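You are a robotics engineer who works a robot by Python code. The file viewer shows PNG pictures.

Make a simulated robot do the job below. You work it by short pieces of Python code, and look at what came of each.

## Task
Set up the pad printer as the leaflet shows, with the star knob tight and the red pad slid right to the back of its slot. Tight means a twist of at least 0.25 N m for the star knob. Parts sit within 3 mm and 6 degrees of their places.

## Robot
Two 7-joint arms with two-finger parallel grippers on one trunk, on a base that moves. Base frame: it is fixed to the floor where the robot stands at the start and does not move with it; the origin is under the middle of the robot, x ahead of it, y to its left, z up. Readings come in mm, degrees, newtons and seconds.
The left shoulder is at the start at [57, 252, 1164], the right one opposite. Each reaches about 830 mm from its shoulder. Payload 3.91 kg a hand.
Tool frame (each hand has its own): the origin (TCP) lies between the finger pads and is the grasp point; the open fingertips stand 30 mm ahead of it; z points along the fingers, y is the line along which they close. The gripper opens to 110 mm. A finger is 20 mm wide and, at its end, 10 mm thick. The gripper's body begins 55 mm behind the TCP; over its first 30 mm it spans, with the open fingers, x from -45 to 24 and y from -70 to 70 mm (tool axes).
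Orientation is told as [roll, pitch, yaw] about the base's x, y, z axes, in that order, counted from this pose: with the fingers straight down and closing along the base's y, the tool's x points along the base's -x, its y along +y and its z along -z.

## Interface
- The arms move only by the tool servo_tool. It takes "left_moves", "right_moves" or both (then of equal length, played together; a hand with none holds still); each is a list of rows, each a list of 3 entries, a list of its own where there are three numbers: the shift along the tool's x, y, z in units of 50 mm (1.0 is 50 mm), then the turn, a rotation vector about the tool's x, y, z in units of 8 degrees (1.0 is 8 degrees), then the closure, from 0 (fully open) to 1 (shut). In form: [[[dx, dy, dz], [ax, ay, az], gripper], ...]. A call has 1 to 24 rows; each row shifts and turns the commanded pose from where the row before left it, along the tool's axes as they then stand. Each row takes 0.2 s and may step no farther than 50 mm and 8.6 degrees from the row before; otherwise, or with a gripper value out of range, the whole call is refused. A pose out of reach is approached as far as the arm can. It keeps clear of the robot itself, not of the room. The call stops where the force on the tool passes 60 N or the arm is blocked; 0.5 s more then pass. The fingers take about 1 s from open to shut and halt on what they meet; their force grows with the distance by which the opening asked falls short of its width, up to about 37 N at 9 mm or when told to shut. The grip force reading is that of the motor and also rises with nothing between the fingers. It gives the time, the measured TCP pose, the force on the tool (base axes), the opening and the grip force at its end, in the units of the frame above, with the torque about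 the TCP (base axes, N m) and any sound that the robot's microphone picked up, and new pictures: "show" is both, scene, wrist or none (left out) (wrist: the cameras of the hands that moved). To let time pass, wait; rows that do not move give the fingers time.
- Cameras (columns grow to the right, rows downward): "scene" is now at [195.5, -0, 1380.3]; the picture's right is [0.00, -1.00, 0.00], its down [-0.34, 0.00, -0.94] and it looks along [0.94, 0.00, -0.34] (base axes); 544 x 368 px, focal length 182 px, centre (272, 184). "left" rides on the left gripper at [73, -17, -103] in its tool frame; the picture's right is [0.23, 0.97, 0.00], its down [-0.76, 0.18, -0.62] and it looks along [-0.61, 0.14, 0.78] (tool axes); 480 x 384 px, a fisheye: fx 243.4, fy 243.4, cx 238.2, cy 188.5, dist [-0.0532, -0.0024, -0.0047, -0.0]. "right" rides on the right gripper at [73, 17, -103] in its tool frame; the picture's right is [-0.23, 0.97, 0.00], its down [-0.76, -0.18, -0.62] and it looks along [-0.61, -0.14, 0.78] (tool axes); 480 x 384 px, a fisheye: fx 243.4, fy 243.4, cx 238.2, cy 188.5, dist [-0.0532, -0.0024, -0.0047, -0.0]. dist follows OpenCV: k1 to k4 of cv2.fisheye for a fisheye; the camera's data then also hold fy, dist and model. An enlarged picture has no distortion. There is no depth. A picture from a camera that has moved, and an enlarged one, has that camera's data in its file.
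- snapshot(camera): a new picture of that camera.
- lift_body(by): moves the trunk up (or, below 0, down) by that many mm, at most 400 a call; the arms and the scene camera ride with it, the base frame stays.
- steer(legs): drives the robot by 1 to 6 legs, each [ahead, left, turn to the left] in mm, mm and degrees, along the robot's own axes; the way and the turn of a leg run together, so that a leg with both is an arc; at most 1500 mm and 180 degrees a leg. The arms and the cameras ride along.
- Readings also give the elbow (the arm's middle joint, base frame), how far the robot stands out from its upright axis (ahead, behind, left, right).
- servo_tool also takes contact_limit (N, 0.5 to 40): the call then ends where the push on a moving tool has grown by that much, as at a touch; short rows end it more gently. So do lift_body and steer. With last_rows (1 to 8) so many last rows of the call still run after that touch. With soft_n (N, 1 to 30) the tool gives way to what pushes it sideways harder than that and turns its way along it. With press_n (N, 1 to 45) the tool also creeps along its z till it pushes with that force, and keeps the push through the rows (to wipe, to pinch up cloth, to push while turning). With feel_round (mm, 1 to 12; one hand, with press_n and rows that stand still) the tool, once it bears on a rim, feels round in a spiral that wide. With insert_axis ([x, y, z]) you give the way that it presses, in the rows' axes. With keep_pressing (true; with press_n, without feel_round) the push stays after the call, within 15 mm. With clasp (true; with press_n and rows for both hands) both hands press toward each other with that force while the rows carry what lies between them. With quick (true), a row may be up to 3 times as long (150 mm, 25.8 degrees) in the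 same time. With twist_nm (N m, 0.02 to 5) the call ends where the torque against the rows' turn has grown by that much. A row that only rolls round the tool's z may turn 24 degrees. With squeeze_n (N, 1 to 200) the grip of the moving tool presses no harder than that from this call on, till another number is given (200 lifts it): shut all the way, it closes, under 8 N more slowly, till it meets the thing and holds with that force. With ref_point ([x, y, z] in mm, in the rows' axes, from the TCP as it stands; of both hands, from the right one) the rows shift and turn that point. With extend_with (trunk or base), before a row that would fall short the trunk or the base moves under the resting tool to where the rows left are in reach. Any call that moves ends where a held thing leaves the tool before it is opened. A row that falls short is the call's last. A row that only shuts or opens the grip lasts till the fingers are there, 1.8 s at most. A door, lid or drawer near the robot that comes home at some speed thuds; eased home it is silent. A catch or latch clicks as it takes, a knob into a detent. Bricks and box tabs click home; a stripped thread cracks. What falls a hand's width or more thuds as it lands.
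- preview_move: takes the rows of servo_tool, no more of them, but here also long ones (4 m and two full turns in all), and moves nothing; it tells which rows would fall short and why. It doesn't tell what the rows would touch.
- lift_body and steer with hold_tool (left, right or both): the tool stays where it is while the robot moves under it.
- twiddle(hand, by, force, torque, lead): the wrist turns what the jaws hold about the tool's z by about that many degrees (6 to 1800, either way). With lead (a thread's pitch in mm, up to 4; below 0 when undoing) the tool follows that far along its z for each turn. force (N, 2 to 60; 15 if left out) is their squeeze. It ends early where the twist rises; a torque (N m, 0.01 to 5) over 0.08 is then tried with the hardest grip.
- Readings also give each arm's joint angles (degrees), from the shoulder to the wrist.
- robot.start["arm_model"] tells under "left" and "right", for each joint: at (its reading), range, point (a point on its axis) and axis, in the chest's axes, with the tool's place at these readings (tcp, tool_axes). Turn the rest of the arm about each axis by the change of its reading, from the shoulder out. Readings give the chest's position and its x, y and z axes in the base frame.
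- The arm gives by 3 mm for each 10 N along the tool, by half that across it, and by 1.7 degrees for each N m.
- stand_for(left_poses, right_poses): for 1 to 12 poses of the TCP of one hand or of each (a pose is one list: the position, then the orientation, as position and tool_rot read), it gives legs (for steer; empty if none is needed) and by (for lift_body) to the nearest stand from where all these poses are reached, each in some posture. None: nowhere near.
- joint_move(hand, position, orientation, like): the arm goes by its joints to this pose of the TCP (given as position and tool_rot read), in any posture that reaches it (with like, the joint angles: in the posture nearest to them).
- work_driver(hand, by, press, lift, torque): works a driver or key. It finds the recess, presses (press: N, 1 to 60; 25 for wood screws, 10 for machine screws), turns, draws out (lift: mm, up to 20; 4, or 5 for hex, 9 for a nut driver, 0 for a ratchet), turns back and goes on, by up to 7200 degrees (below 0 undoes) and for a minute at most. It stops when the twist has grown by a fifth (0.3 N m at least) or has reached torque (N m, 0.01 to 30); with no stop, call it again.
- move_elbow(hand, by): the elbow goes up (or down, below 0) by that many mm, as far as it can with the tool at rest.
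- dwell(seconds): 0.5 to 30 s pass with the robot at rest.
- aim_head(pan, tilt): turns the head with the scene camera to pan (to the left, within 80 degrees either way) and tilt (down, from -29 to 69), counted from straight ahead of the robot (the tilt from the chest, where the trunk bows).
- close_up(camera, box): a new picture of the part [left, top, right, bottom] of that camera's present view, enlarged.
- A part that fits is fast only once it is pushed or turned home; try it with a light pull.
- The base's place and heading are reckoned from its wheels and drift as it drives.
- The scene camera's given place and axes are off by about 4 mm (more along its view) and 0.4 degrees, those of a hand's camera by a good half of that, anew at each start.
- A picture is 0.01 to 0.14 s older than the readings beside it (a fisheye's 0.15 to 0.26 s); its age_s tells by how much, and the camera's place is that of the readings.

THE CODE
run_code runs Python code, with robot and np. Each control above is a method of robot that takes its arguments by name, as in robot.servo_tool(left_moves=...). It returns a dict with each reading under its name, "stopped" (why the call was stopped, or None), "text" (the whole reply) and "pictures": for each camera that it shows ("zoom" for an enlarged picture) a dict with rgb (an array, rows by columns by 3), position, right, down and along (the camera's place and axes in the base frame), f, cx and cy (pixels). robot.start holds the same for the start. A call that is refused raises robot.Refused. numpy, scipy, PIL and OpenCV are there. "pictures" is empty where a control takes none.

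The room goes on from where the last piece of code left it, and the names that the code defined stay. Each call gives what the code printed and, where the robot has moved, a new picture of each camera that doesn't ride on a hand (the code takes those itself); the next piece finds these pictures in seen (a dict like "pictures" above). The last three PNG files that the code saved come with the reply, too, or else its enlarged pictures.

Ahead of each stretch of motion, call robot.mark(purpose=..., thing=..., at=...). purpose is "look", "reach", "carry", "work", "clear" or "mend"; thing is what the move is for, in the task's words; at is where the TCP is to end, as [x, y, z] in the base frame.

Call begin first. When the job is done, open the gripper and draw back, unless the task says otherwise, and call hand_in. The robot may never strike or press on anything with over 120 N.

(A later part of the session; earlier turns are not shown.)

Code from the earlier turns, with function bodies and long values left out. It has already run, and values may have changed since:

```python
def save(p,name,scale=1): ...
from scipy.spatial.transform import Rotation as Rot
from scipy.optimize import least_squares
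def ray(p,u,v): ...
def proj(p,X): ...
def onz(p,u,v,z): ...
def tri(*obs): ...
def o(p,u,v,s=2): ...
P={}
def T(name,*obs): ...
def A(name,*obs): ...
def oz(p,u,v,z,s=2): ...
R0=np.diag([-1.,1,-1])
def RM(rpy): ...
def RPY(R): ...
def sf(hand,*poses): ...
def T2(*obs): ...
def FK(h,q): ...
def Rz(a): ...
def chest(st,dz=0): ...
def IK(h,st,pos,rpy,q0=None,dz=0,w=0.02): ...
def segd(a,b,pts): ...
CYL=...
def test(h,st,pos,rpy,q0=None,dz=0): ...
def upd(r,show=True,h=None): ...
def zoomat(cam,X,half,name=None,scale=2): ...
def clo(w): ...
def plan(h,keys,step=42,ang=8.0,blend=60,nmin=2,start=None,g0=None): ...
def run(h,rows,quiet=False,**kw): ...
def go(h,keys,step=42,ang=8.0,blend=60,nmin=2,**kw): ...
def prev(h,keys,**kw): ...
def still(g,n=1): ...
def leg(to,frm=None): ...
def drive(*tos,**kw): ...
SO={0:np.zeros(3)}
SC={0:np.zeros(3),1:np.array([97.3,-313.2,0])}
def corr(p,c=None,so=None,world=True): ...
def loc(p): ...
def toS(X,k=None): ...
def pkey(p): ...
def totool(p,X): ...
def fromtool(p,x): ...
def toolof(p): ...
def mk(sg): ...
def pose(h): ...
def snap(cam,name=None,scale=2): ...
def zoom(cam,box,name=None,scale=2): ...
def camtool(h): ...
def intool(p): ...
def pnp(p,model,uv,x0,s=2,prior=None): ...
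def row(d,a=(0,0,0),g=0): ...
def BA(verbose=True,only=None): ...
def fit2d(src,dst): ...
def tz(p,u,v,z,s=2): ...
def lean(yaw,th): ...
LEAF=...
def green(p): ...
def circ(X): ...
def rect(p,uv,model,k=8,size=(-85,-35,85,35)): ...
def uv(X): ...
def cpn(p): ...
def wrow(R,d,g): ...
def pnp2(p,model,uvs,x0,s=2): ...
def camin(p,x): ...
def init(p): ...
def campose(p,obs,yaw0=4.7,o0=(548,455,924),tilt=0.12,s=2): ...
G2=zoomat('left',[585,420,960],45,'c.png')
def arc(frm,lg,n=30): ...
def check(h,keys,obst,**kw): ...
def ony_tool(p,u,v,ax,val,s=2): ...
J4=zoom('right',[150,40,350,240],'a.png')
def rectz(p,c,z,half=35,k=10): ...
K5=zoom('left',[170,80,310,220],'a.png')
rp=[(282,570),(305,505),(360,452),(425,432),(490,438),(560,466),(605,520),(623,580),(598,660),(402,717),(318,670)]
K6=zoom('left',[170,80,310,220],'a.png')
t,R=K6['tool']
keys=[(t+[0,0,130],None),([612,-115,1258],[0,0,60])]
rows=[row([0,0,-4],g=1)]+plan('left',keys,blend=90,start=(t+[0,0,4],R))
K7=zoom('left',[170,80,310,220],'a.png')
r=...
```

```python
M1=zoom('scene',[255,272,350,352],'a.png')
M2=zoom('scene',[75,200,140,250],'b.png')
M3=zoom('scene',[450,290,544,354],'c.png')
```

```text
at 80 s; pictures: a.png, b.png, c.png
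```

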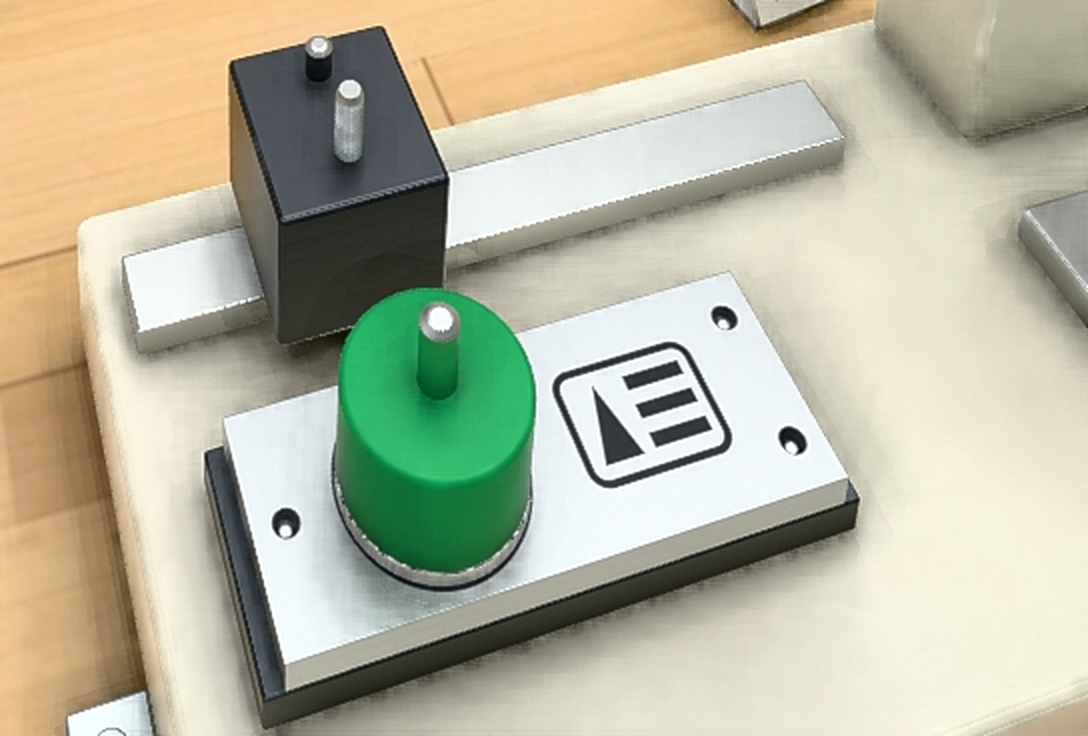

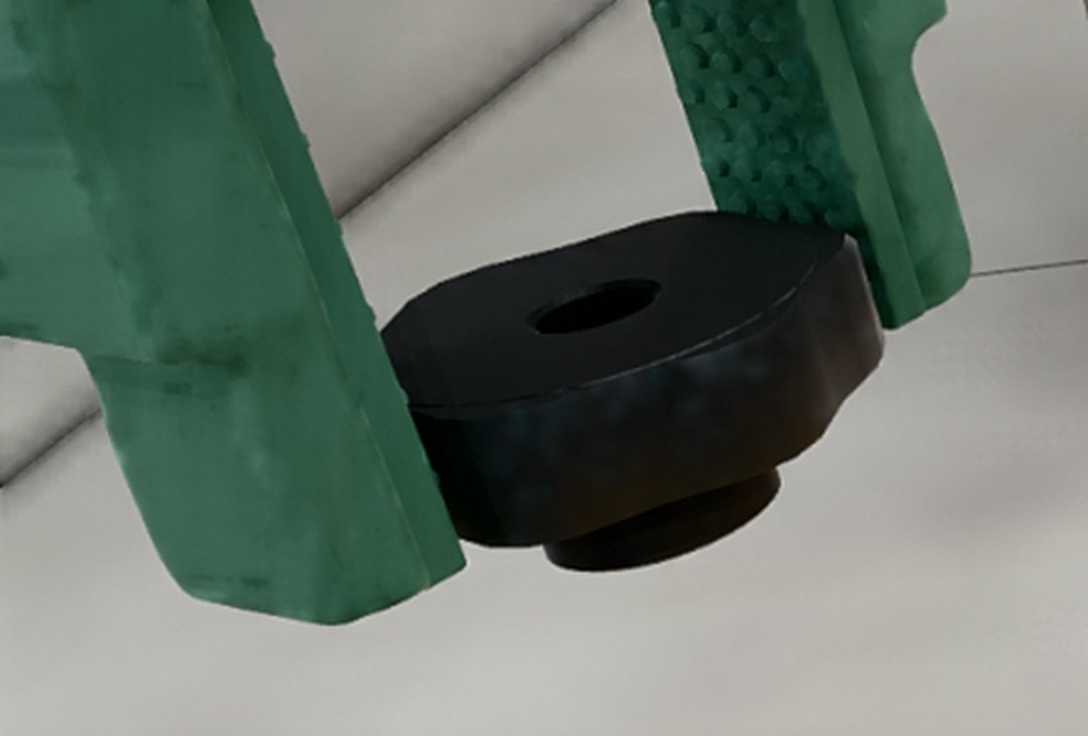

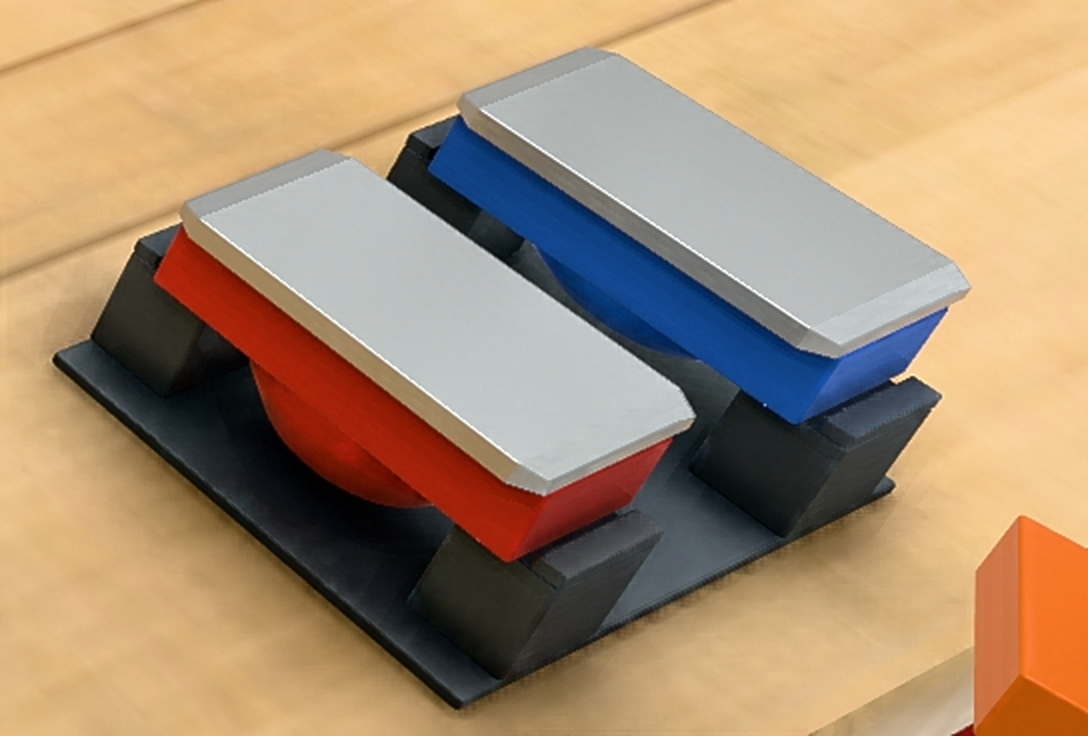

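```python
A('pinL',o(M1,285,529)); A('pinRF',o(M1,790,446)); A('pinRB',o(M1,721,323))
A('stud',o(M1,349,89),o(G2,268,644)); A('bpin',o(M1,319,46),o(G2,126,641))
A('blkFL',o(M1,281,221),o(G2,369,692)); A('blkFR',o(M1,448,177),o(G2,321,455)); A('blkBR',o(M1,382,27),o(G2,41,512))
A('stem',o(M1,440,317),o(G2,618,567))
A('padFL',o(M3,521,463)); A('padFR',o(M3,680,391)); A('padBL',o(M3,201,218)); A('padBR',o(M3,353,160))
SO[6]=SO[3].copy()
BA(only=['pinL','pinRF','pinRB','stud','bpin','stem','blkFR','blkFL','blkBR','bedFR','padFL','padFR','padBL','padBR'])
ev=P['pinL']-(P['pinRF']+P['pinRB'])/2; ev[2]=0; ev/=np.linalg.norm(ev); eu=np.array([ev[1],-ev[0],0])
for n in ('stud','bpin','stem','blkFR'): print(n,uv(P[n]),toS(P[n]))
bar_t=np.array([tz(J4,u,v,22.9) for u,v in ((318,312),(373,513),(459,827))]); print(bar_t)
yaw,xy,e=fit2d(bar_t@R0.T,[toS(P[k]) for k in ('bpin','stud','stem')]); print(yaw,xy,e)
```

```text
{'scene': array([ 2.87, -0.44,  0.05,  0.09,  0.08,  0.09]), 'left': array([-0.34,  1.55, -2.51,  0.06,  0.13,  0.01]), 'right': array([ 1.27, -1.91,  1.8 ,  0.02,  0.03, -0.07])} {0: array([0., 0., 0.]), 1: array([ 2.44, -5.06,  0.07]), 2: array([2.48, 5.33, 0.48]), 3: array([5.55, 3.85, 0.61]), 6: array([-0.84,  9.4 ,  0.83])} 115.52691067325352
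pinL [553.39 462.19 920.1 ] [0.5, 0.2, 0.2, 0.5, 0.2, 0.3, 0.5]
pinRF [548.34 329.26 920.2 ] [0.2, 0.4, 0.3, 0.5, 1.0, 0.1, 0.3, 0.9]
pinRB [582.42 332.4  920.14] [1.0, 0.7, 0.2, 0.3, 0.7, 0.2, 0.7]
stud [622.47 430.42 982.69] [0.4, 0.4, 0.2, 0.7, 0.9, 0.4, 0.1, 0.6]
bpin [650.22 432.76 970.28] [0.1, 0.5, 1.1, 1.1, 0.4, 0.5, 0.9, 0.3]
stem [556.68 423.46 980.57] [0.3, 0.3]
blkFR [609.46 404.89 959.66] [0.5, 2.0, 0.5, 0.4, 1.4, 1.0, 0.2, 0.8]
blkFL [604.9  452.89 959.59] [1.0, 1.2, 0.9, 0.6, 0.8, 0.6, 0.3, 1.5]
blkBR [663.07 410.08 959.55] [0.2, 1.2, 0.7, 0.6, 1.0, 0.2, 0.5, 1.5]
bedFR [537.73 314.32 913.53] [0.1, 0.9, 1.3, 1.7, 1.2]
padFL [462.79 -40.14 912.25] [0.6, 3.4, 0.8, 1.3]
padFR [467.33 -91.63 912.06] [0.5, 0.1, 1.0, 0.6]
padBL [514.49 -35.66 912.18] [0.6, 0.4, 0.7, 0.6]
padBR [519.21 -87.05 911.95] [0.5, 0.4, 0.3, 0.7]
stud [ 65.91 -37.92 982.69] [621.41 413.28 982.69]
bpin [ 93.75 -38.11 970.28] [649.18 415.22 970.28]
stem [ -0.25 -38.88 980.57] [555.52 407.27 980.57]
blkFR [ 50.62 -62.17 959.66] [608.02 387.94 959.66]
[[ 47.71   0.16  22.9 ]
 [ 19.73   0.09  22.9 ]
 [-45.59  -0.07  22.9 ]]
-174.94325330687965 [601.44 411.34] 0.5055919904684245
at 80 s; pictures: none, as the robot has not moved
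```

```python
HEAD=np.array([[x,y,z] for x in np.arange(538,720,15) for y in (152+ (x-538)*.09,185+(x-538)*.09,220+(x-538)*.09) for z in (1020,1060,1110)])
OB6=np.array([toS(x) for x in np.vstack([CYL,HEAD,LEAF])])
keysM=[([440,345,1085],[0,0,-168]),([xy[0]-5,xy[1],1062],[0,0,yaw]),([xy[0],xy[1],1027],None)]
check('right',keysM,OB6,step=36,blend=70)
```

```text
[ 324.   89. 1100.] err 0.0 arm 214 hand 138 [140.  88. -90. 129. -72. 109.   8.]
[ 337.  118. 1099.] err 0.0 arm 196 hand 117 [139.  83. -91. 130. -71. 106.  16.]
[ 352.  150. 1097.] err 0.0 arm 182 hand 97 [139.  77. -91. 131. -70. 103.  24.]
[ 366.  182. 1095.] err 0.0 arm 168 hand 84 [138.  71. -92. 132. -70. 100.  31.]
[ 381.  214. 1093.] err 0.0 arm 153 hand 78 [138.  65. -92. 131. -69.  98.  38.]
[ 395.  246. 1091.] err 0.0 arm 145 hand 82 [137.  58. -92. 130. -69.  95.  44.]
[ 410.  278. 1089.] err 0.0 arm 144 hand 90 [137.  51. -93. 128. -70.  93.  50.]
[ 426.  308. 1087.] err 0.0 arm 150 hand 86 [136.  45. -93. 125. -70.  92.  54.]
[ 446.  333. 1084.] err 0.0 arm 156 hand 87 [135.  39. -94. 120. -71.  90.  57.]
[ 471.  354. 1080.] err 0.0 arm 163 hand 93 [134.  34. -94. 114. -72.  90.  58.]
[ 501.  371. 1076.] err 0.0 arm 170 hand 103 [133.  29. -95. 107. -73.  89.  57.]
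[ 533.  384. 1071.] err 0.0 arm 158 hand 112 [132.  24. -96. 100. -74.  89.  55.]
[ 561.  396. 1066.] err 0.0 arm 149 hand 118 [131.  20. -96.  92. -74.  89.  53.]
[ 582.  405. 1060.] err 0.0 arm 143 hand 126 [130.  17. -97.  86. -75.  89.  52.]
[ 600.  411. 1036.] err 0.0 arm 130 hand 133 [127.  14. -98.  81. -77.  87.  50.]
[ 601.  411. 1027.] err 0.0 arm 126 hand 133 [126.  14. -99.  81. -77.  86.  50.]
16 every row is in reach
at 80 s; pictures: scene
```

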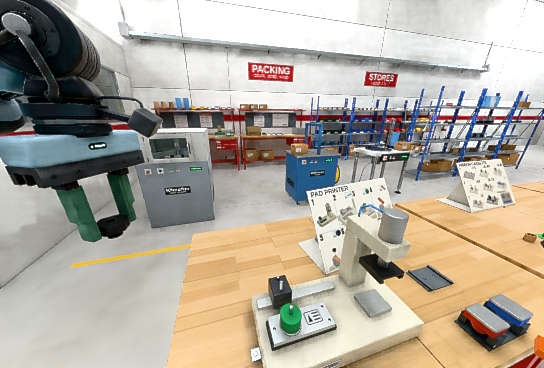

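```python
keysM[-1]=([xy[0],xy[1],1029],None)
r=run('right',plan('right',keysM,step=36,blend=70)+still(1,3))
N0=snap('right','a.png')
N1=zoom('right',[140,30,360,250],'b.png'); print(N1['tool'][0],RPY(N1['tool'][1]))
N2=zoomat('scene',[600,411,985],42,'c.png')
```

```text
t: 84.2
right_position: [598.3, 411.5, 1026.8]
right_tool_rot: [0.0, 0.2, -175.1]
right_contact_force: [-0.2, 0.6, -1.0]
right_mean force: [0.33, 0.08, -1.01]
right_torque: [0.0, 0.0, 0.0]
right_gripper_width: 29.1
right_gripper_force: 37.2
right_joint angles: [127.0, 14.1, -97.4, 82.2, -77.7, 87.2, 50.9]
right_elbow: [402.9, 173.3, 1225.5]
right joints allow a turn about the tool's z of: [140.0, -220.0]
robot x, y, heading: [87.8, 548.7, -11.4]
chest position: [127.0, 539.3, 1167.5]
[ 600.26  411.7  1028.37] [   0.02    0.25 -175.06]
at 84 s; pictures: scene, a.png, b.png, c.png
```

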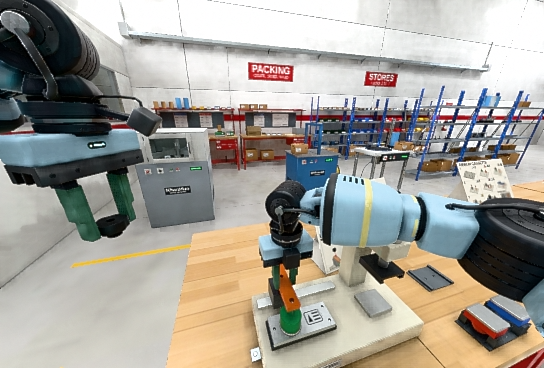

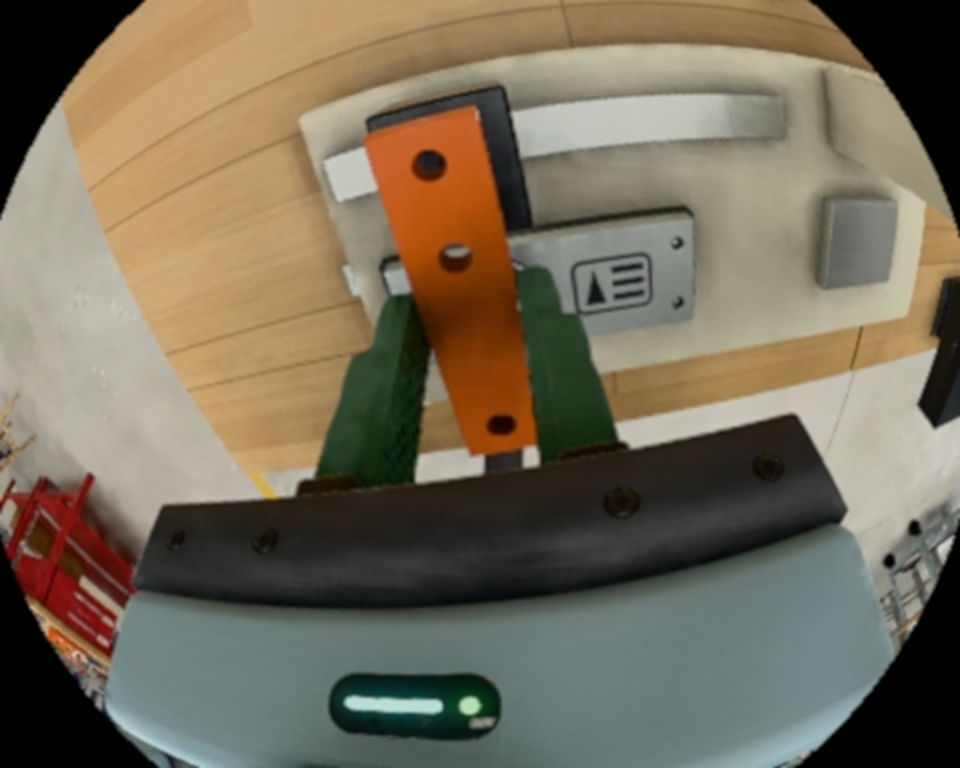

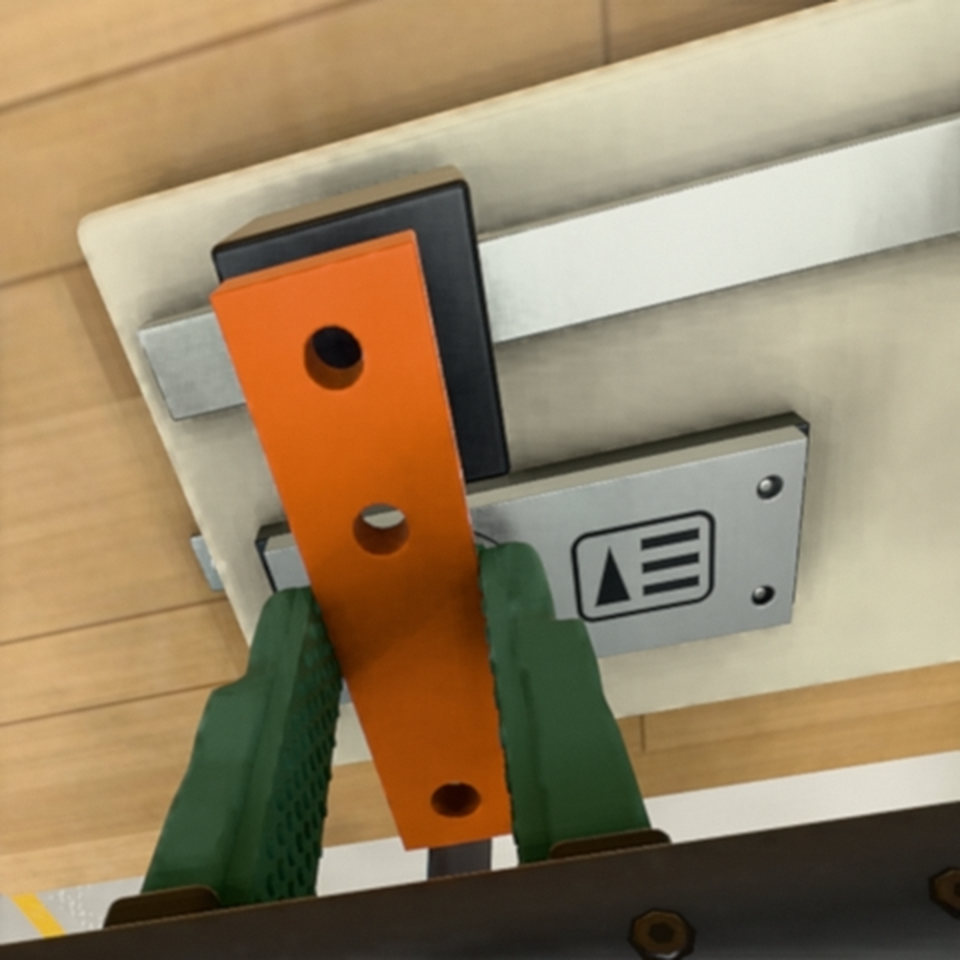

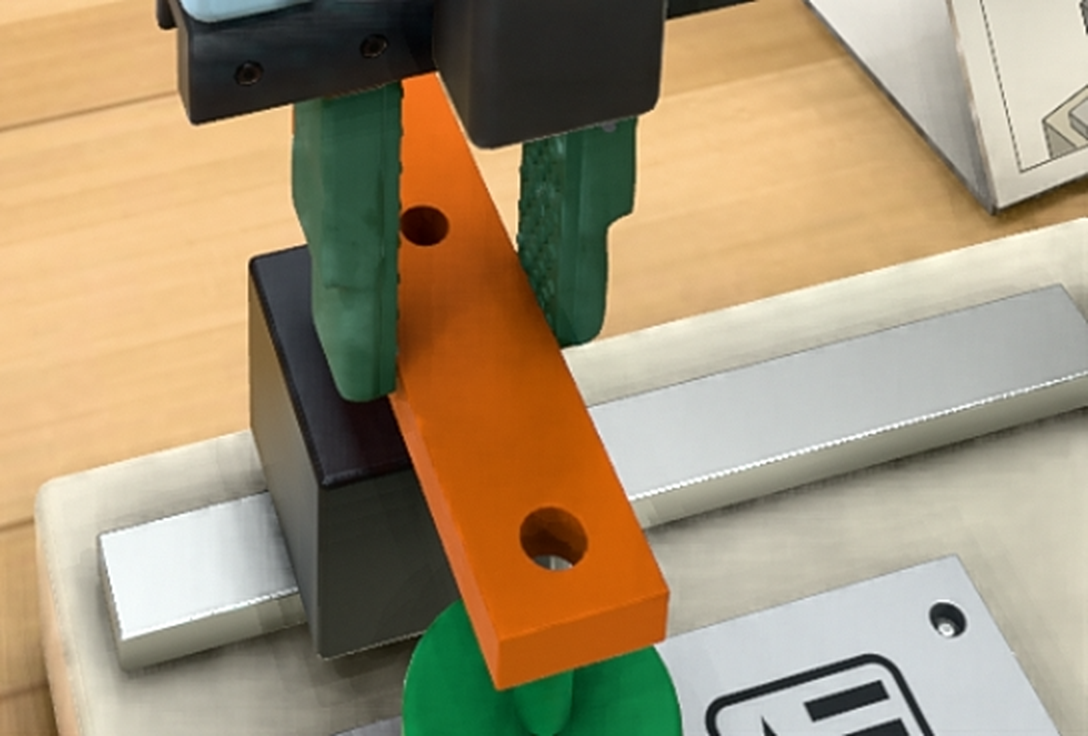

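```python
U={n:uv(P[n]) for n in P}; ZP=923.0
U['blkBL']=np.array([U['blkBR'][0],U['blkFL'][1],U['blkBR'][2]])
def campose(p,obs,tilt=0.12,s=2):
    q0=loc(p); k=p['stand']; k=k if k in SO else max(SO); org=toS(P['pinL'],k)*[1,1,0]; yaw0=np.degrees(np.arctan2(eu[1],eu[0]))-SO[k][2]
    M=Rz(-yaw0); pos=M@(q0['position']-org); Rc=M@np.array([q0['right'],q0['down'],q0['along']]).T
    def cam(x):
        q=dict(q0); q['position']=pos+x[:3]; q['right'],q['down'],q['along']=(Rot.from_rotvec(np.radians(x[3:])).as_matrix()@Rc).T; return q
    def f(x):
        q=cam(x); return np.r_[np.concatenate([(proj(q,X)-np.array(u)/s)/0.6 for X,u in obs]),x[3:5]/tilt,x[2]/2]
    so=least_squares(f,np.zeros(6)); q=cam(so.x); print('fix',so.x,'res',(so.fun[:-3]*.6).round(1))
    if p['cam']!='scene':
        m,Mt=camtool(p['cam']); Rq=np.array([q['right'],q['down'],q['along']]).T; Rt=Rq@Mt.T; q['tool']=(q['position']-Rt@m,Rt)
    return q
q=campose(N1,[(U['blkBL'],(212,251)),(U['blkBR'],(467,181)),(U['blkFR'],(509,474)),([17,-132.2,ZP],(768,487)),([-17,-132.2,ZP],(763,595)),([-28.5,-141.2,ZP],(790,624))])
bt=np.array([tz(N1,u,v,22.9) for u,v in ((334,357),(381,528),(456,799))]); print(bt)
for b,n in zip(bt,('bpin','stud','stem')): print(n,fromtool(q,b),U[n],'in tool',totool(q,U[n]))
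print('tilt',RPY(q['tool'][1]))
qs=loc(N2); print('scene: stem hole',uv(np.r_[0,0,0]+ (lambda X:Rz(SO[6][2])@(X-SC[6])+SC[6]+[SO[6][0],SO[6][1],0])(onz(qs,553/2,539/2,1027.5-22.9))),'stud hole',uv((lambda X:Rz(SO[6][2])@(X-SC[6])+SC[6]+[SO[6][0],SO[6][1],0])(onz(qs,424/2,226/2,1027.5-22.9))))
```

```text
fix [-1.39  0.46 -1.38 -0.07  0.04  0.14] res [ 0.3 -0.7 -0.8  0.8  0.2 -0.6  0.7  0.4 -0.4  0.5  0.3 -0.5]
[[ 47.59   0.17  22.9 ]
 [ 19.93   0.14  22.9 ]
 [-45.54   0.16  22.9 ]]
bpin [  90.87  -37.35 1004.3 ] [ 93.75 -38.11 970.28] in tool [50.34  0.91 56.93]
stud [  63.21  -37.65 1004.2 ] [ 65.91 -37.92 982.69] in tool [22.54  0.4  44.42]
stem [  -2.25  -38.48 1003.96] [ -0.25 -38.88 980.57] in tool [-43.63   0.54  46.29]
tilt [   0.09    0.21 -179.3 ]
scene: stem hole [  -4.46  -38.05 1004.6 ] stud hole [  61.96  -37.8  1004.6 ]
at 84 s; pictures: none, as the robot has not moved
```

```python
robot.mark(purpose='carry',thing='orange bar',at=[601,411,993])
r=run('right',[row([1.6,0.3,3.5],g=1),row([1.2,0.2,3.5],g=1),row([0,0,2.5],g=1)]+still(1,2),contact_limit=5)
N3=zoom('right',[140,30,360,250],'b.png'); print(N3['tool'][0],RPY(N3['tool'][1]))
N4=zoomat('scene',[600,411,985],42,'c.png')
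```

```text
t: 85.4
right_position: [602.8, 409.9, 1019.8]
right_tool_rot: [0.0, 0.2, -175.1]
right_contact_force: [-0.9, 0.2, -0.4]
right_mean force: [0.17, 0.11, -1.14]
right_torque: [-0.01, 0.0, 0.03]
right_gripper_width: 29.1
right_gripper_force: 36.6
right_joint angles: [126.2, 13.9, -97.8, 81.5, -78.3, 86.6, 50.4]
right_elbow: [401.6, 172.5, 1222.8]
right joints allow a turn about the tool's z of: [140.0, -220.0]
robot x, y, heading: [87.8, 548.7, -11.4]
chest position: [126.9, 539.3, 1167.5]
[ 602.69  410.93 1021.89] [  -0.09    0.11 -175.09]
at 85 s; pictures: scene, b.png, c.png
```

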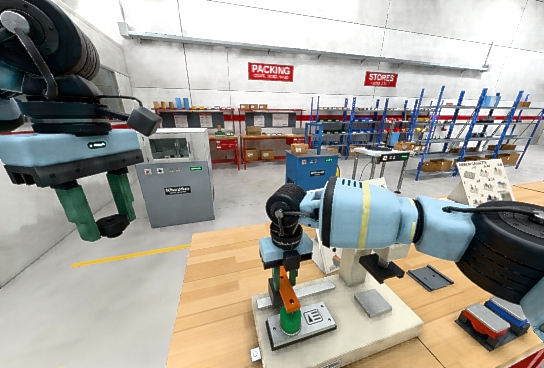

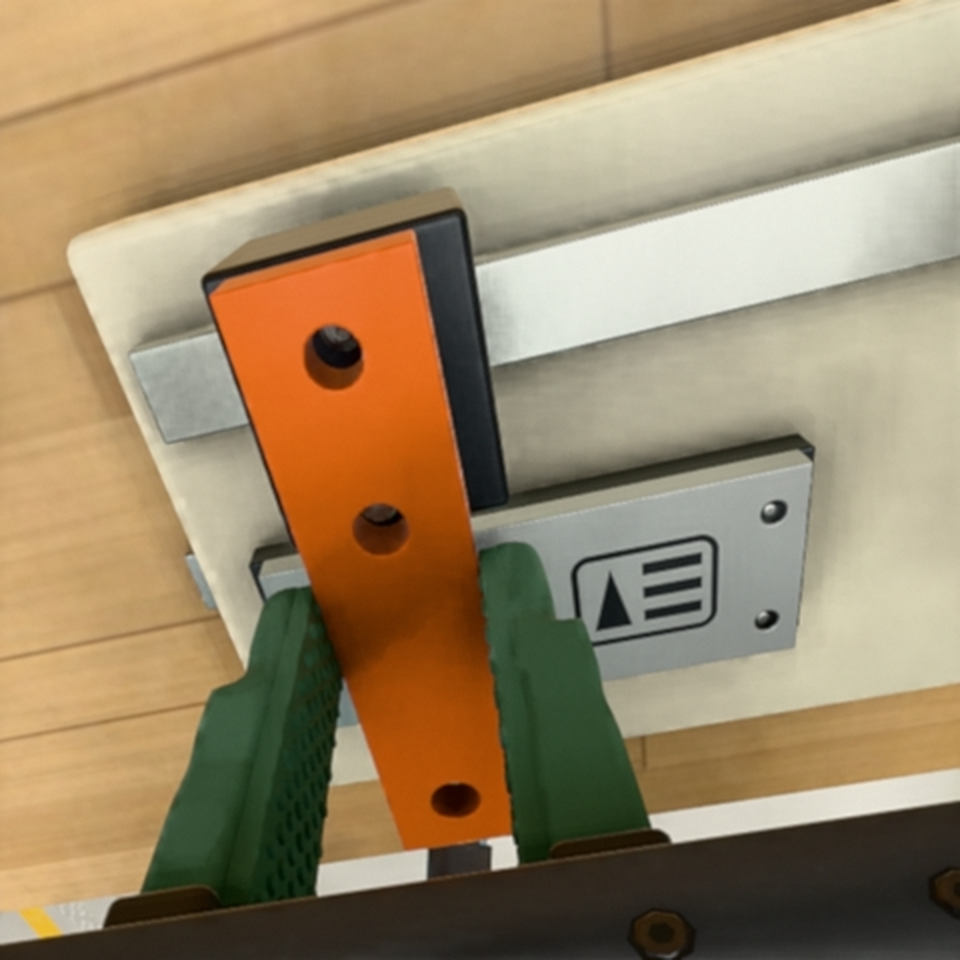

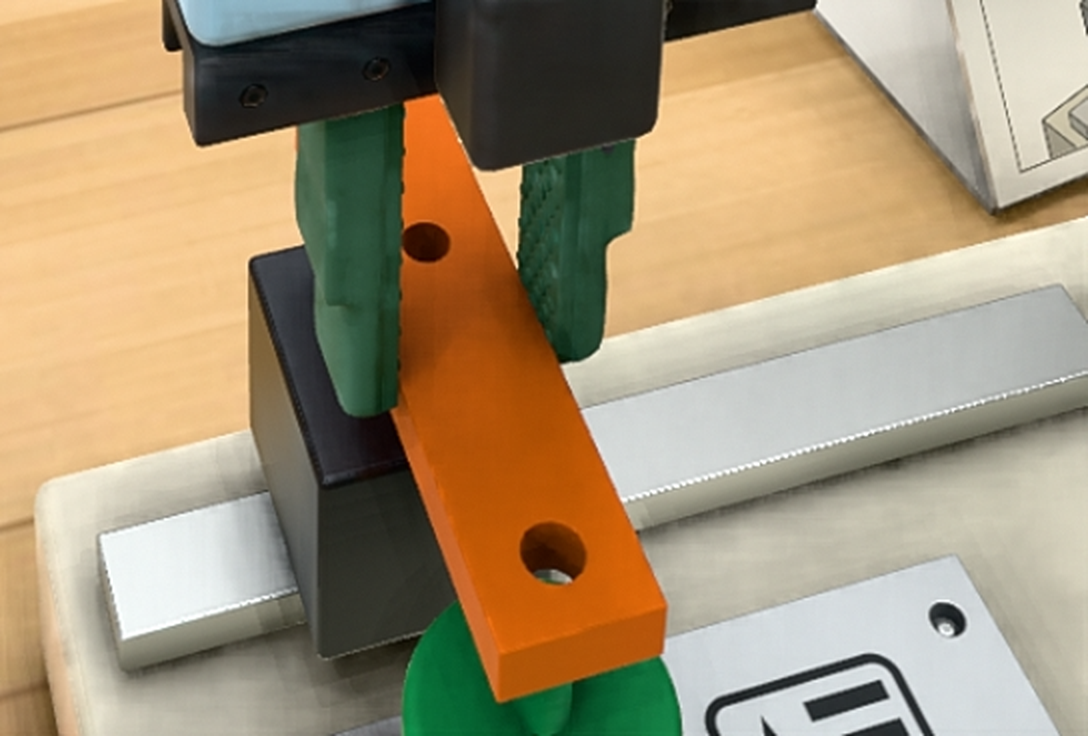

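```python
q=campose(N3,[(U['blkBL'],(202,282)),(U['blkBR'],(464,209)),(U['blkFR'],(508,503)),([17,-132.2,ZP],(773,511)),([-17,-132.2,ZP],(767,619)),([-28.5,-141.2,ZP],(795,646))])
for b,n in zip(bt,('bpin','stud','stem')): print(n,fromtool(q,b),U[n],'in tool',totool(q,U[n])-b)
N5=zoom('right',[195,60,250,145],'a.png')
```

```text
fix [-0.26 -0.26 -2.58 -0.08  0.02  0.04] res [ 0.4 -1.2 -0.9  1.2  0.2 -0.3  0.6  0.1 -0.2  0.   0.2 -0.1]
bpin [ 94.37 -38.98 996.49] [ 93.75 -38.11 970.28] in tool [-0.65 -0.88 26.2 ]
stud [ 66.71 -39.22 996.44] [ 65.91 -37.92 982.69] in tool [-0.81 -1.3  13.75]
stem [  1.24 -39.89 996.35] [ -0.25 -38.88 980.57] in tool [-1.51 -1.02 15.77]
at 85 s; pictures: a.png
```

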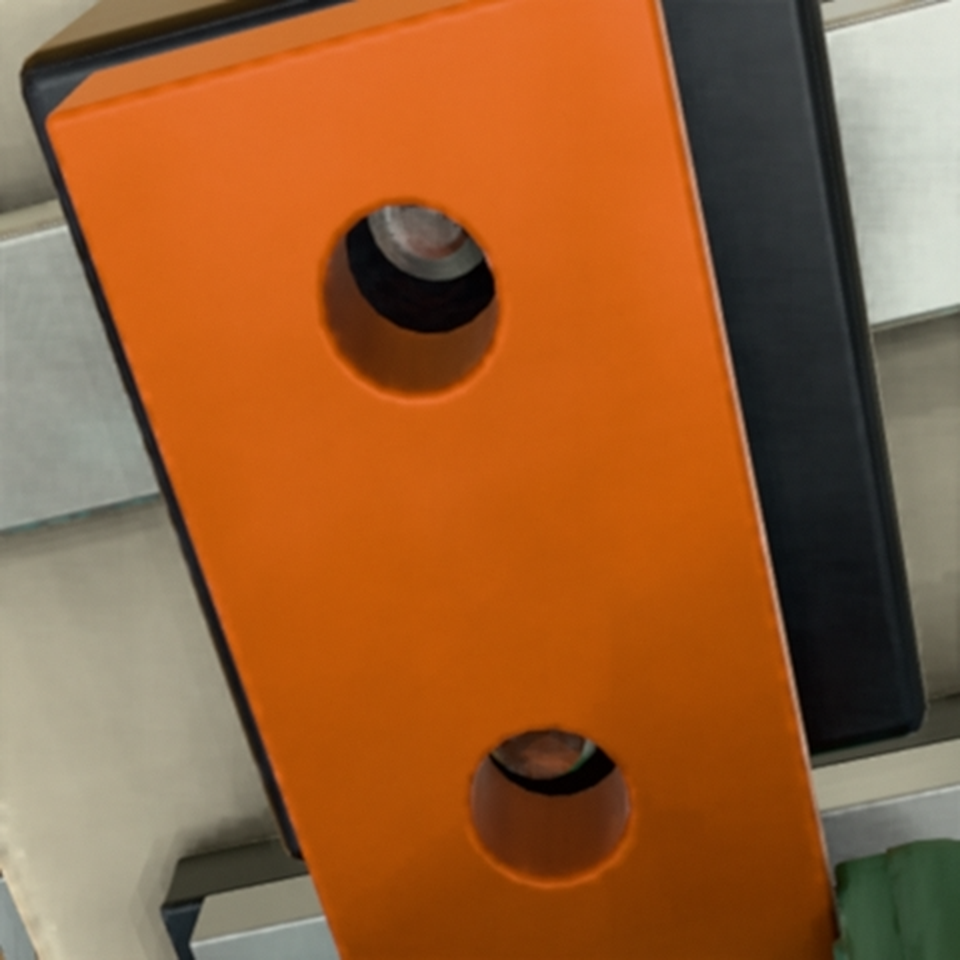

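```python
print(tz(N5,424,227,49.1),tz(N5,541,742,36.7),tz(N5,411,299,22.9),tz(N5,552,806,22.9))
dx=(tz(N5,424,227,49.1)-tz(N5,411,299,22.9))[:2]; print(dx)
d=(dx+np.array([-0.8,-1.1]))/2; print(d)
rows=[row([d[0],d[1],1.5],g=1),row([0,0,2],g=1),row([0,0,2],g=1),row([0,0,2.5],g=1)]+[row([0,0,3.5],g=1)]*4+[row([0,0,2.5],g=1)]*2+[row([0,0,1.5],g=1)]*3+still(1,2)
r=run('right',rows,contact_limit=9)
N6=zoom('right',[140,30,360,250],'b.png'); print(N6['tool'][0],RPY(N6['tool'][1]))
N7=zoomat('scene',[600,411,970],42,'c.png')
```

```text
[45.81 -1.84 49.1 ] [17.89 -1.47 36.7 ] [47.55  0.11 22.9 ] [19.55  0.16 22.9 ]
[-1.75 -1.96]
[-1.27 -1.53]
t: 88.5
right_position: [602.3, 413.1, 994.5]
right_tool_rot: [-0.1, -0.5, -175.3]
right_contact_force: [-3.8, -1.4, 0.1]
right_torque: [-0.03, 0.08, -0.08]
right_gripper_width: 29.1
right_gripper_force: 37.3
right_joint angles: [124.1, 13.3, -99.7, 81.2, -79.2, 84.5, 50.5]
right_elbow: [405.0, 172.3, 1209.8]
right joints allow a turn about the tool's z of: [120.0, -220.0]
robot x, y, heading: [87.8, 548.8, -11.4]
chest position: [125.5, 539.1, 1167.0]
stopped in row 13 (right hand): the force on the tool changed by as much as was asked; the commanded pose now lies on the row's line, as far along as the tool got
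[602.4  412.06 996.49] [   0.01   -0.46 -175.17]
at 88 s; pictures: scene, b.png, c.png
```

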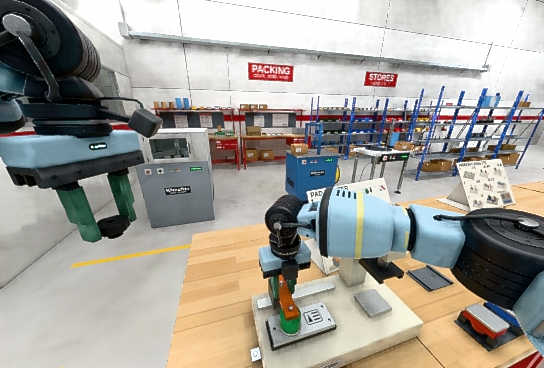

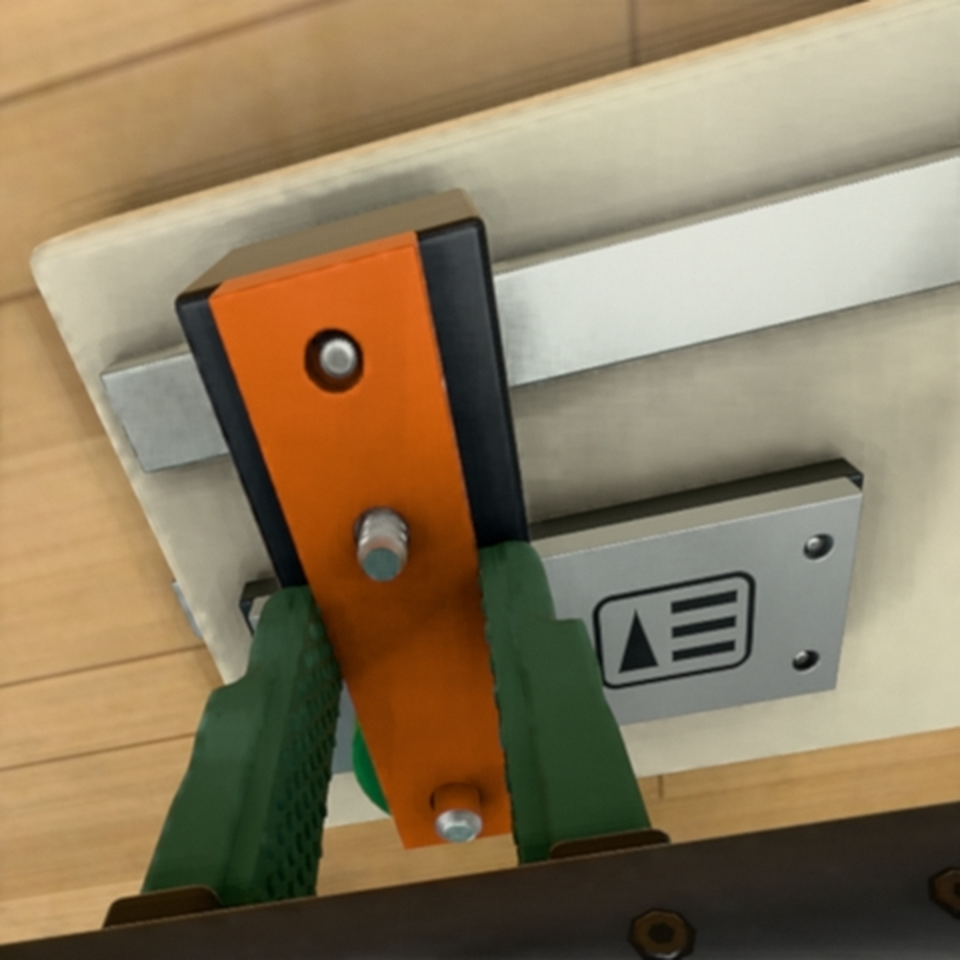

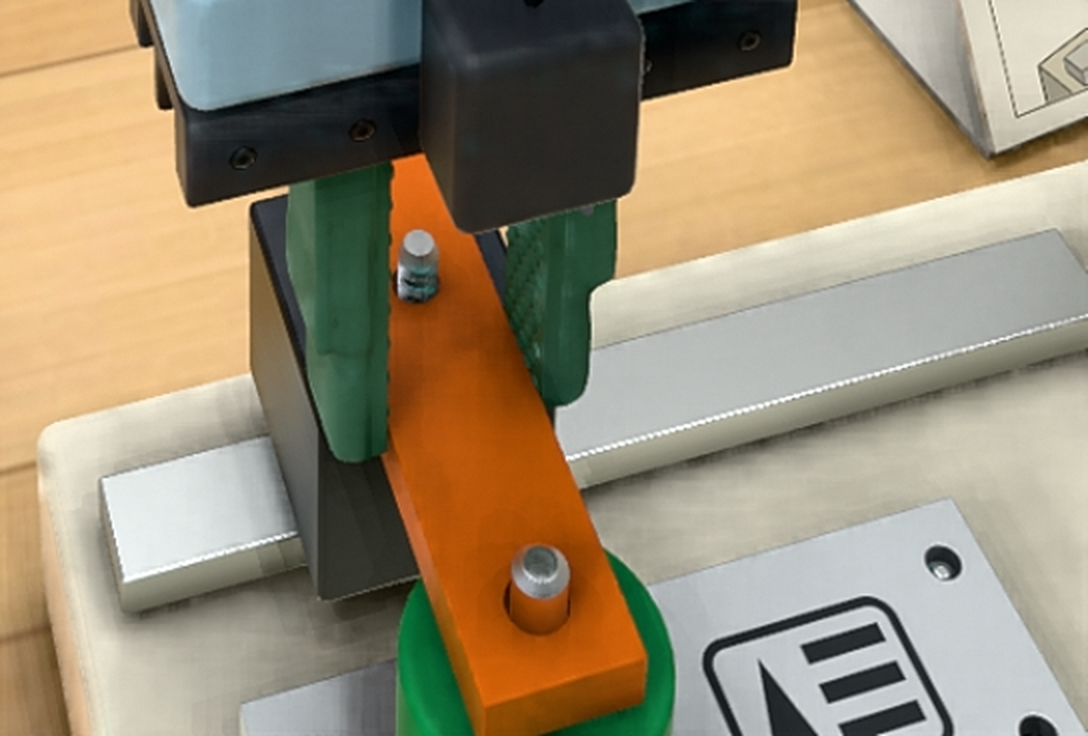

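```python
q=campose(N6,[(U['blkBL'],(176,301)),(U['blkBR'],(484,218)),([17,-132.2,ZP],(818,546)),([-17,-132.2,ZP],(805,660)),([-28.5,-141.2,ZP],(836,687)),(U['stud'],(381,564)),(U['bpin'],(338,359))])
bt2=np.array([tz(N6,u,v,22.9) for u,v in ((334,360),(381,530),(456,801))])
for b,n in zip(bt2,('bpin','stud','stem')): print(n,fromtool(q,b),U[n])
print('stem top',onz(q,459/2,826/2,980.6), RPY(q['tool'][1]))
```

```text
fix [ 0.09  0.52 -2.79 -0.12  0.23  0.06] res [-0.6  0.2 -1.4  1.6  0.6  0.3  0.4  0.3  0.   0.6  0.5 -1.1  0.9 -1.6]
bpin [ 93.44 -37.14 970.49] [ 93.75 -38.11 970.28]
stud [ 65.83 -37.37 970.82] [ 65.91 -37.92 982.69]
stem [  0.12 -37.95 971.62] [ -0.25 -38.88 980.57]
stem top [  1.59 -38.45 980.6 ] [   0.12   -0.69 -179.49]
at 88 s; pictures: none, as the robot has not moved
```

```python
t,R=pose('right')
keysR=[(t+[0,0,70],None,clo(42)),([440,335,1085],[0,15,-177],clo(55)),([345,165,1075],[0,40,-180],clo(64))]
check('right',keysR,OB6,step=40,blend=50,g0=clo(40))
robot.mark(purpose='clear',thing='orange bar',at=[345,165,1075])
r=run('right',still(clo(39),2),quiet=True); print(r['right_gripper_width'],r['right_contact_force'])
N8=zoom('right',[140,30,360,250],'a.png')
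r=run('right',plan('right',keysR,step=40,blend=50))
O1=zoomat('scene',[600,411,960],42,'c.png')
```

```text
[ 602.  412. 1012.] err 0.0 arm 120 hand 132 [125.  13. -99.  81. -78.  86.  50.]
[ 600.  411. 1046.] err 0.0 arm 134 hand 131 [128.  14. -97.  81. -76.  89.  50.]
[ 580.  401. 1066.] err 0.0 arm 146 hand 123 [130.  18. -96.  88. -76.  89.  53.]
[ 548.  386. 1073.] err 0.0 arm 159 hand 112 [132.  24. -96.  99. -77.  87.  59.]
[ 513.  370. 1077.] err 0.0 arm 167 hand 100 [134.  30. -95. 111. -80.  85.  65.]
[ 478.  353. 1081.] err 0.0 arm 160 hand 93 [136.  37. -95. 121. -82.  84.  70.]
[ 447.  331. 1083.] err 0.0 arm 156 hand 99 [137.  43. -94. 130. -83.  84.  73.]
[ 422.  302. 1083.] err 0.0 arm 150 hand 111 [139.  52. -94. 139. -87.  83.  74.]
[ 403.  268. 1081.] err 5.7 arm 148 hand 118 [139.  61. -93. 144. -90.  83.  70.]
[ 383.  234. 1079.] err 25.0 arm 155 hand 135 [139.  71. -93. 144. -89.  82.  61.]
[ 364.  199. 1077.] err 38.8 arm 171 hand 152 [139.  84. -93. 144. -88.  80.  49.]
[ 350.  174. 1076.] err 44.4 arm 184 hand 164 [141.  94. -95. 144. -87.  77.  38.]
[ 345.  165. 1075.] err 45.4 arm 189 hand 170 [143.  98. -97. 144. -87.  76.  34.]
13 right hand would fall short: row 9, 10, 11, 12, 13 (row 9: joint 4 at its end (1 is at the shoulder); short by 13.0 mm and 2.0 degrees; the last pose is in reach with the trunk moved by -150.0 mm; with extend_with the robot looks for a place from which the rows are in reach)
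39.2 [1.0, 0.0, -0.1]
t: 91.5
right_position: [409.9, 276.6, 1078.3]
right_tool_rot: [0.2, 23.9, -177.8]
right_contact_force: [-0.6, 0.2, -0.3]
right_torque: [0.02, -0.01, -0.03]
right_gripper_width: 58.3
right_gripper_force: 0.0
right_joint angles: [139.4, 59.1, -94.1, 144.0, -91.2, 82.6, 72.5]
right_elbow: [220.3, -11.4, 1241.6]
right hand out of reach, approached as far as the arm can: row 9 (row 9: joint 4 at its end (1 is at the shoulder); short by 9.0 mm and 1.0 degrees)
right joints allow a turn about the tool's z of: [100.0, -240.0]
robot x, y, heading: [87.8, 548.7, -11.4]
chest position: [125.9, 539.3, 1167.3]
at 91 s; pictures: scene, a.png, c.png
```

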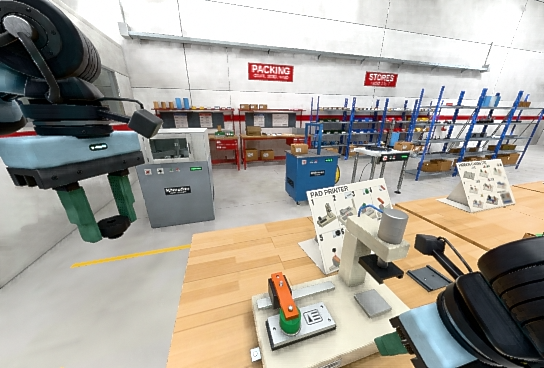

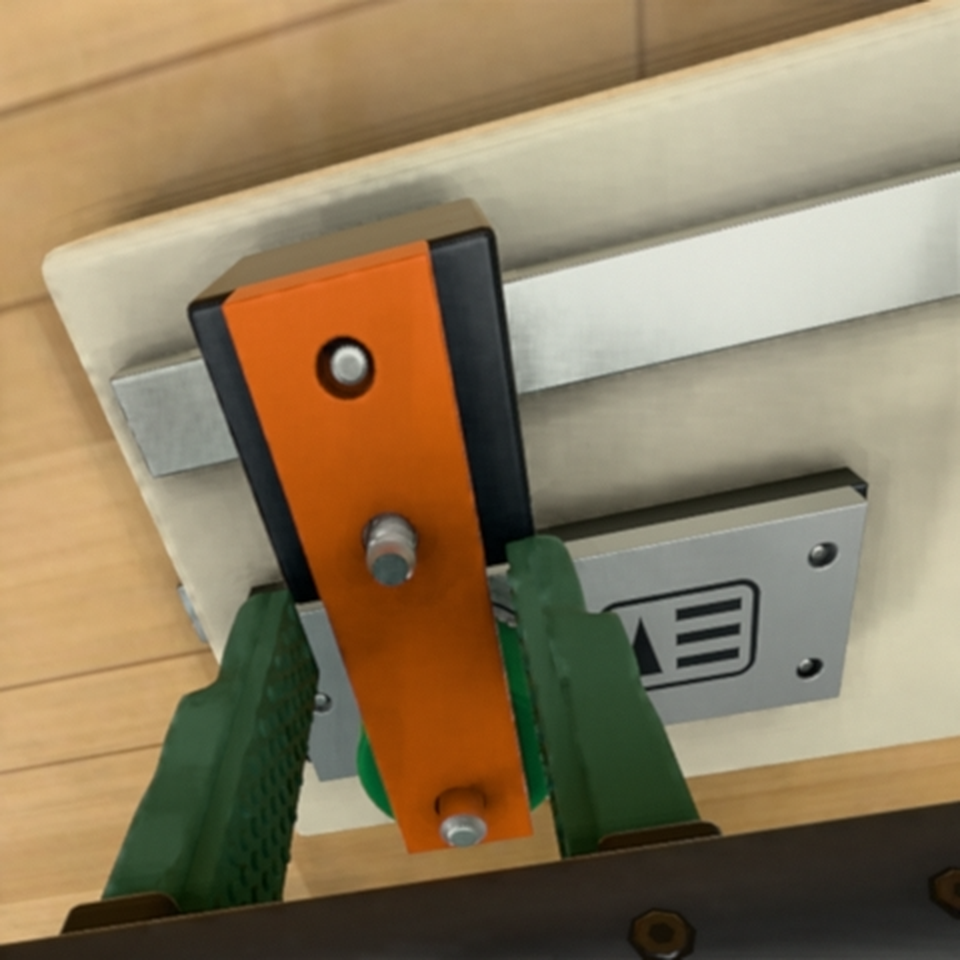

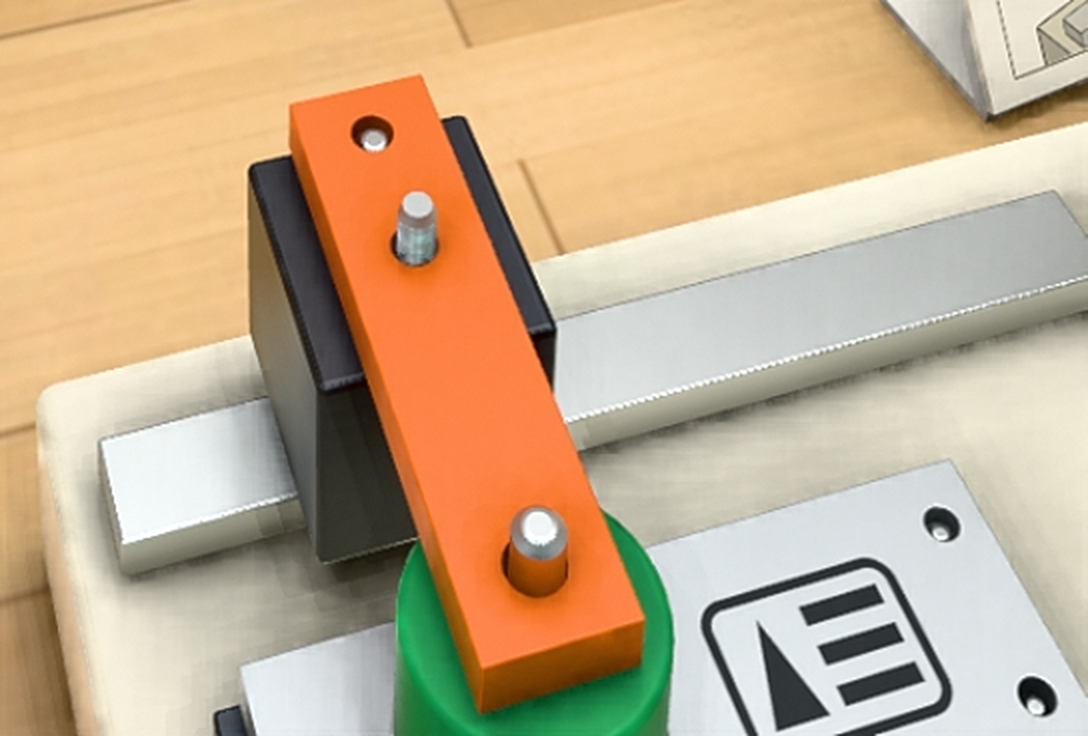

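```python
rp=[(300,560),(322,472),(375,420),(450,398),(510,399),(590,430),(635,485),(652,540),(618,637),(440,700),(315,625)]
for z in (15,17,19): print(z,circ([tz(K7,u,v,z) for u,v in rp]),tz(K7,476,559,z))
def vert(q,X,u,v):
    o_,d_=ray(q,u/2,v/2); t=((np.array(X)-o_)[:2]@d_[:2])/(d_[:2]@d_[:2]); return o_+t*d_
qo=campose(O1,[(U['blkBL'],(249,165)),(U['blkBR'],(465,116)),(U['blkFL'],(321,392)),(U['blkFR'],(556,328)),([17,-132.2,ZP],(941,524)),([-17,-132.2,ZP],(1036,695)),(U['stud'],(417,205))])
print('bar top by holes',vert(qo,U['bpin'],372,133),vert(qo,U['stem'],535,565),'pin',vert(qo,U['bpin'],374,139))
a=onz(qo,483/2,667/2,971.5); print(a,vert(qo,a,480,712))
S_=toS(P['stud']); print(S_)
RS=RM([0,0,150])
keysL=[([S_[0]-10,S_[1]+30,1130],[0,0,135]),([S_[0],S_[1],1037],RS)]
check('left',keysL,OB6,step=36,blend=70)
```

```text
15 (array([2.58, 0.14]), np.float64(16.74927080554395), np.float64(0.3567899567957369)) [ 2.8   0.29 15.  ]
17 (array([1.41, 0.43]), np.float64(17.026282905693403), np.float64(0.36269081877302867)) [ 1.64  0.58 17.  ]
19 (array([0.24, 0.72]), np.float64(17.303295005842838), np.float64(0.3685916807503631)) [ 0.47  0.87 19.  ]
fix [ 0.52  0.36  0.86 -0.01  0.05 -0.08] res [ 0.8  0.5 -1.3  0.1  0.5 -1.  -0.4 -0.1  0.2 -0.1  0.4  0.4 -0.3  0.2]
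bar top by holes [ 93.88 -37.69 972.72] [  0.16 -37.95 970.54] pin [ 93.75 -38.11 971.09]
[-14.21 -23.04 971.5 ] [-14.13 -22.84 960.41]
[621.41 413.28 982.69]
[ 549.  673. 1250.] err 0.0 arm 483 hand 415 [151.  42. -90.  98. -58. 109. -39.]
[ 555.  648. 1237.] err 0.0 arm 456 hand 386 [150.  39. -92.  97. -58. 106. -31.]
[ 563.  620. 1223.] err 0.0 arm 425 hand 357 [149.  35. -94.  96. -59. 103. -22.]
[ 571.  592. 1208.] err 0.0 arm 396 hand 328 [148.  31. -96.  93. -60. 100. -14.]
[ 578.  564. 1193.] err 0.0 arm 365 hand 298 [147.  26. -98.  90. -60.  97.  -5.]
[ 586.  536. 1179.] err 0.0 arm 334 hand 271 [ 146.   22. -100.   87.  -61.   95.    3.]
[ 594.  508. 1164.] err 0.0 arm 304 hand 246 [ 145.   17. -101.   82.  -61.   92.   10.]
[ 601.  482. 1149.] err 0.0 arm 275 hand 223 [ 144.   12. -103.   78.  -61.   91.   18.]
[ 607.  461. 1132.] err 0.0 arm 251 hand 198 [ 142.    9. -105.   74.  -61.   89.   25.]
[ 613.  438. 1106.] err 0.0 arm 228 hand 169 [ 140.    5. -107.   70.  -61.   87.   31.]
[ 618.  424. 1072.] err 0.0 arm 214 hand 145 [ 137.    2. -109.   68.  -62.   83.   36.]
[ 620.  416. 1046.] err 0.0 arm 205 hand 135 [ 135.    1. -110.   67.  -63.   81.   40.]
[ 621.  413. 1037.] err 0.0 arm 202 hand 132 [ 134.    0. -111.   66.  -63.   80.   41.]
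13 every row is in reach
at 91 s; pictures: scene
```

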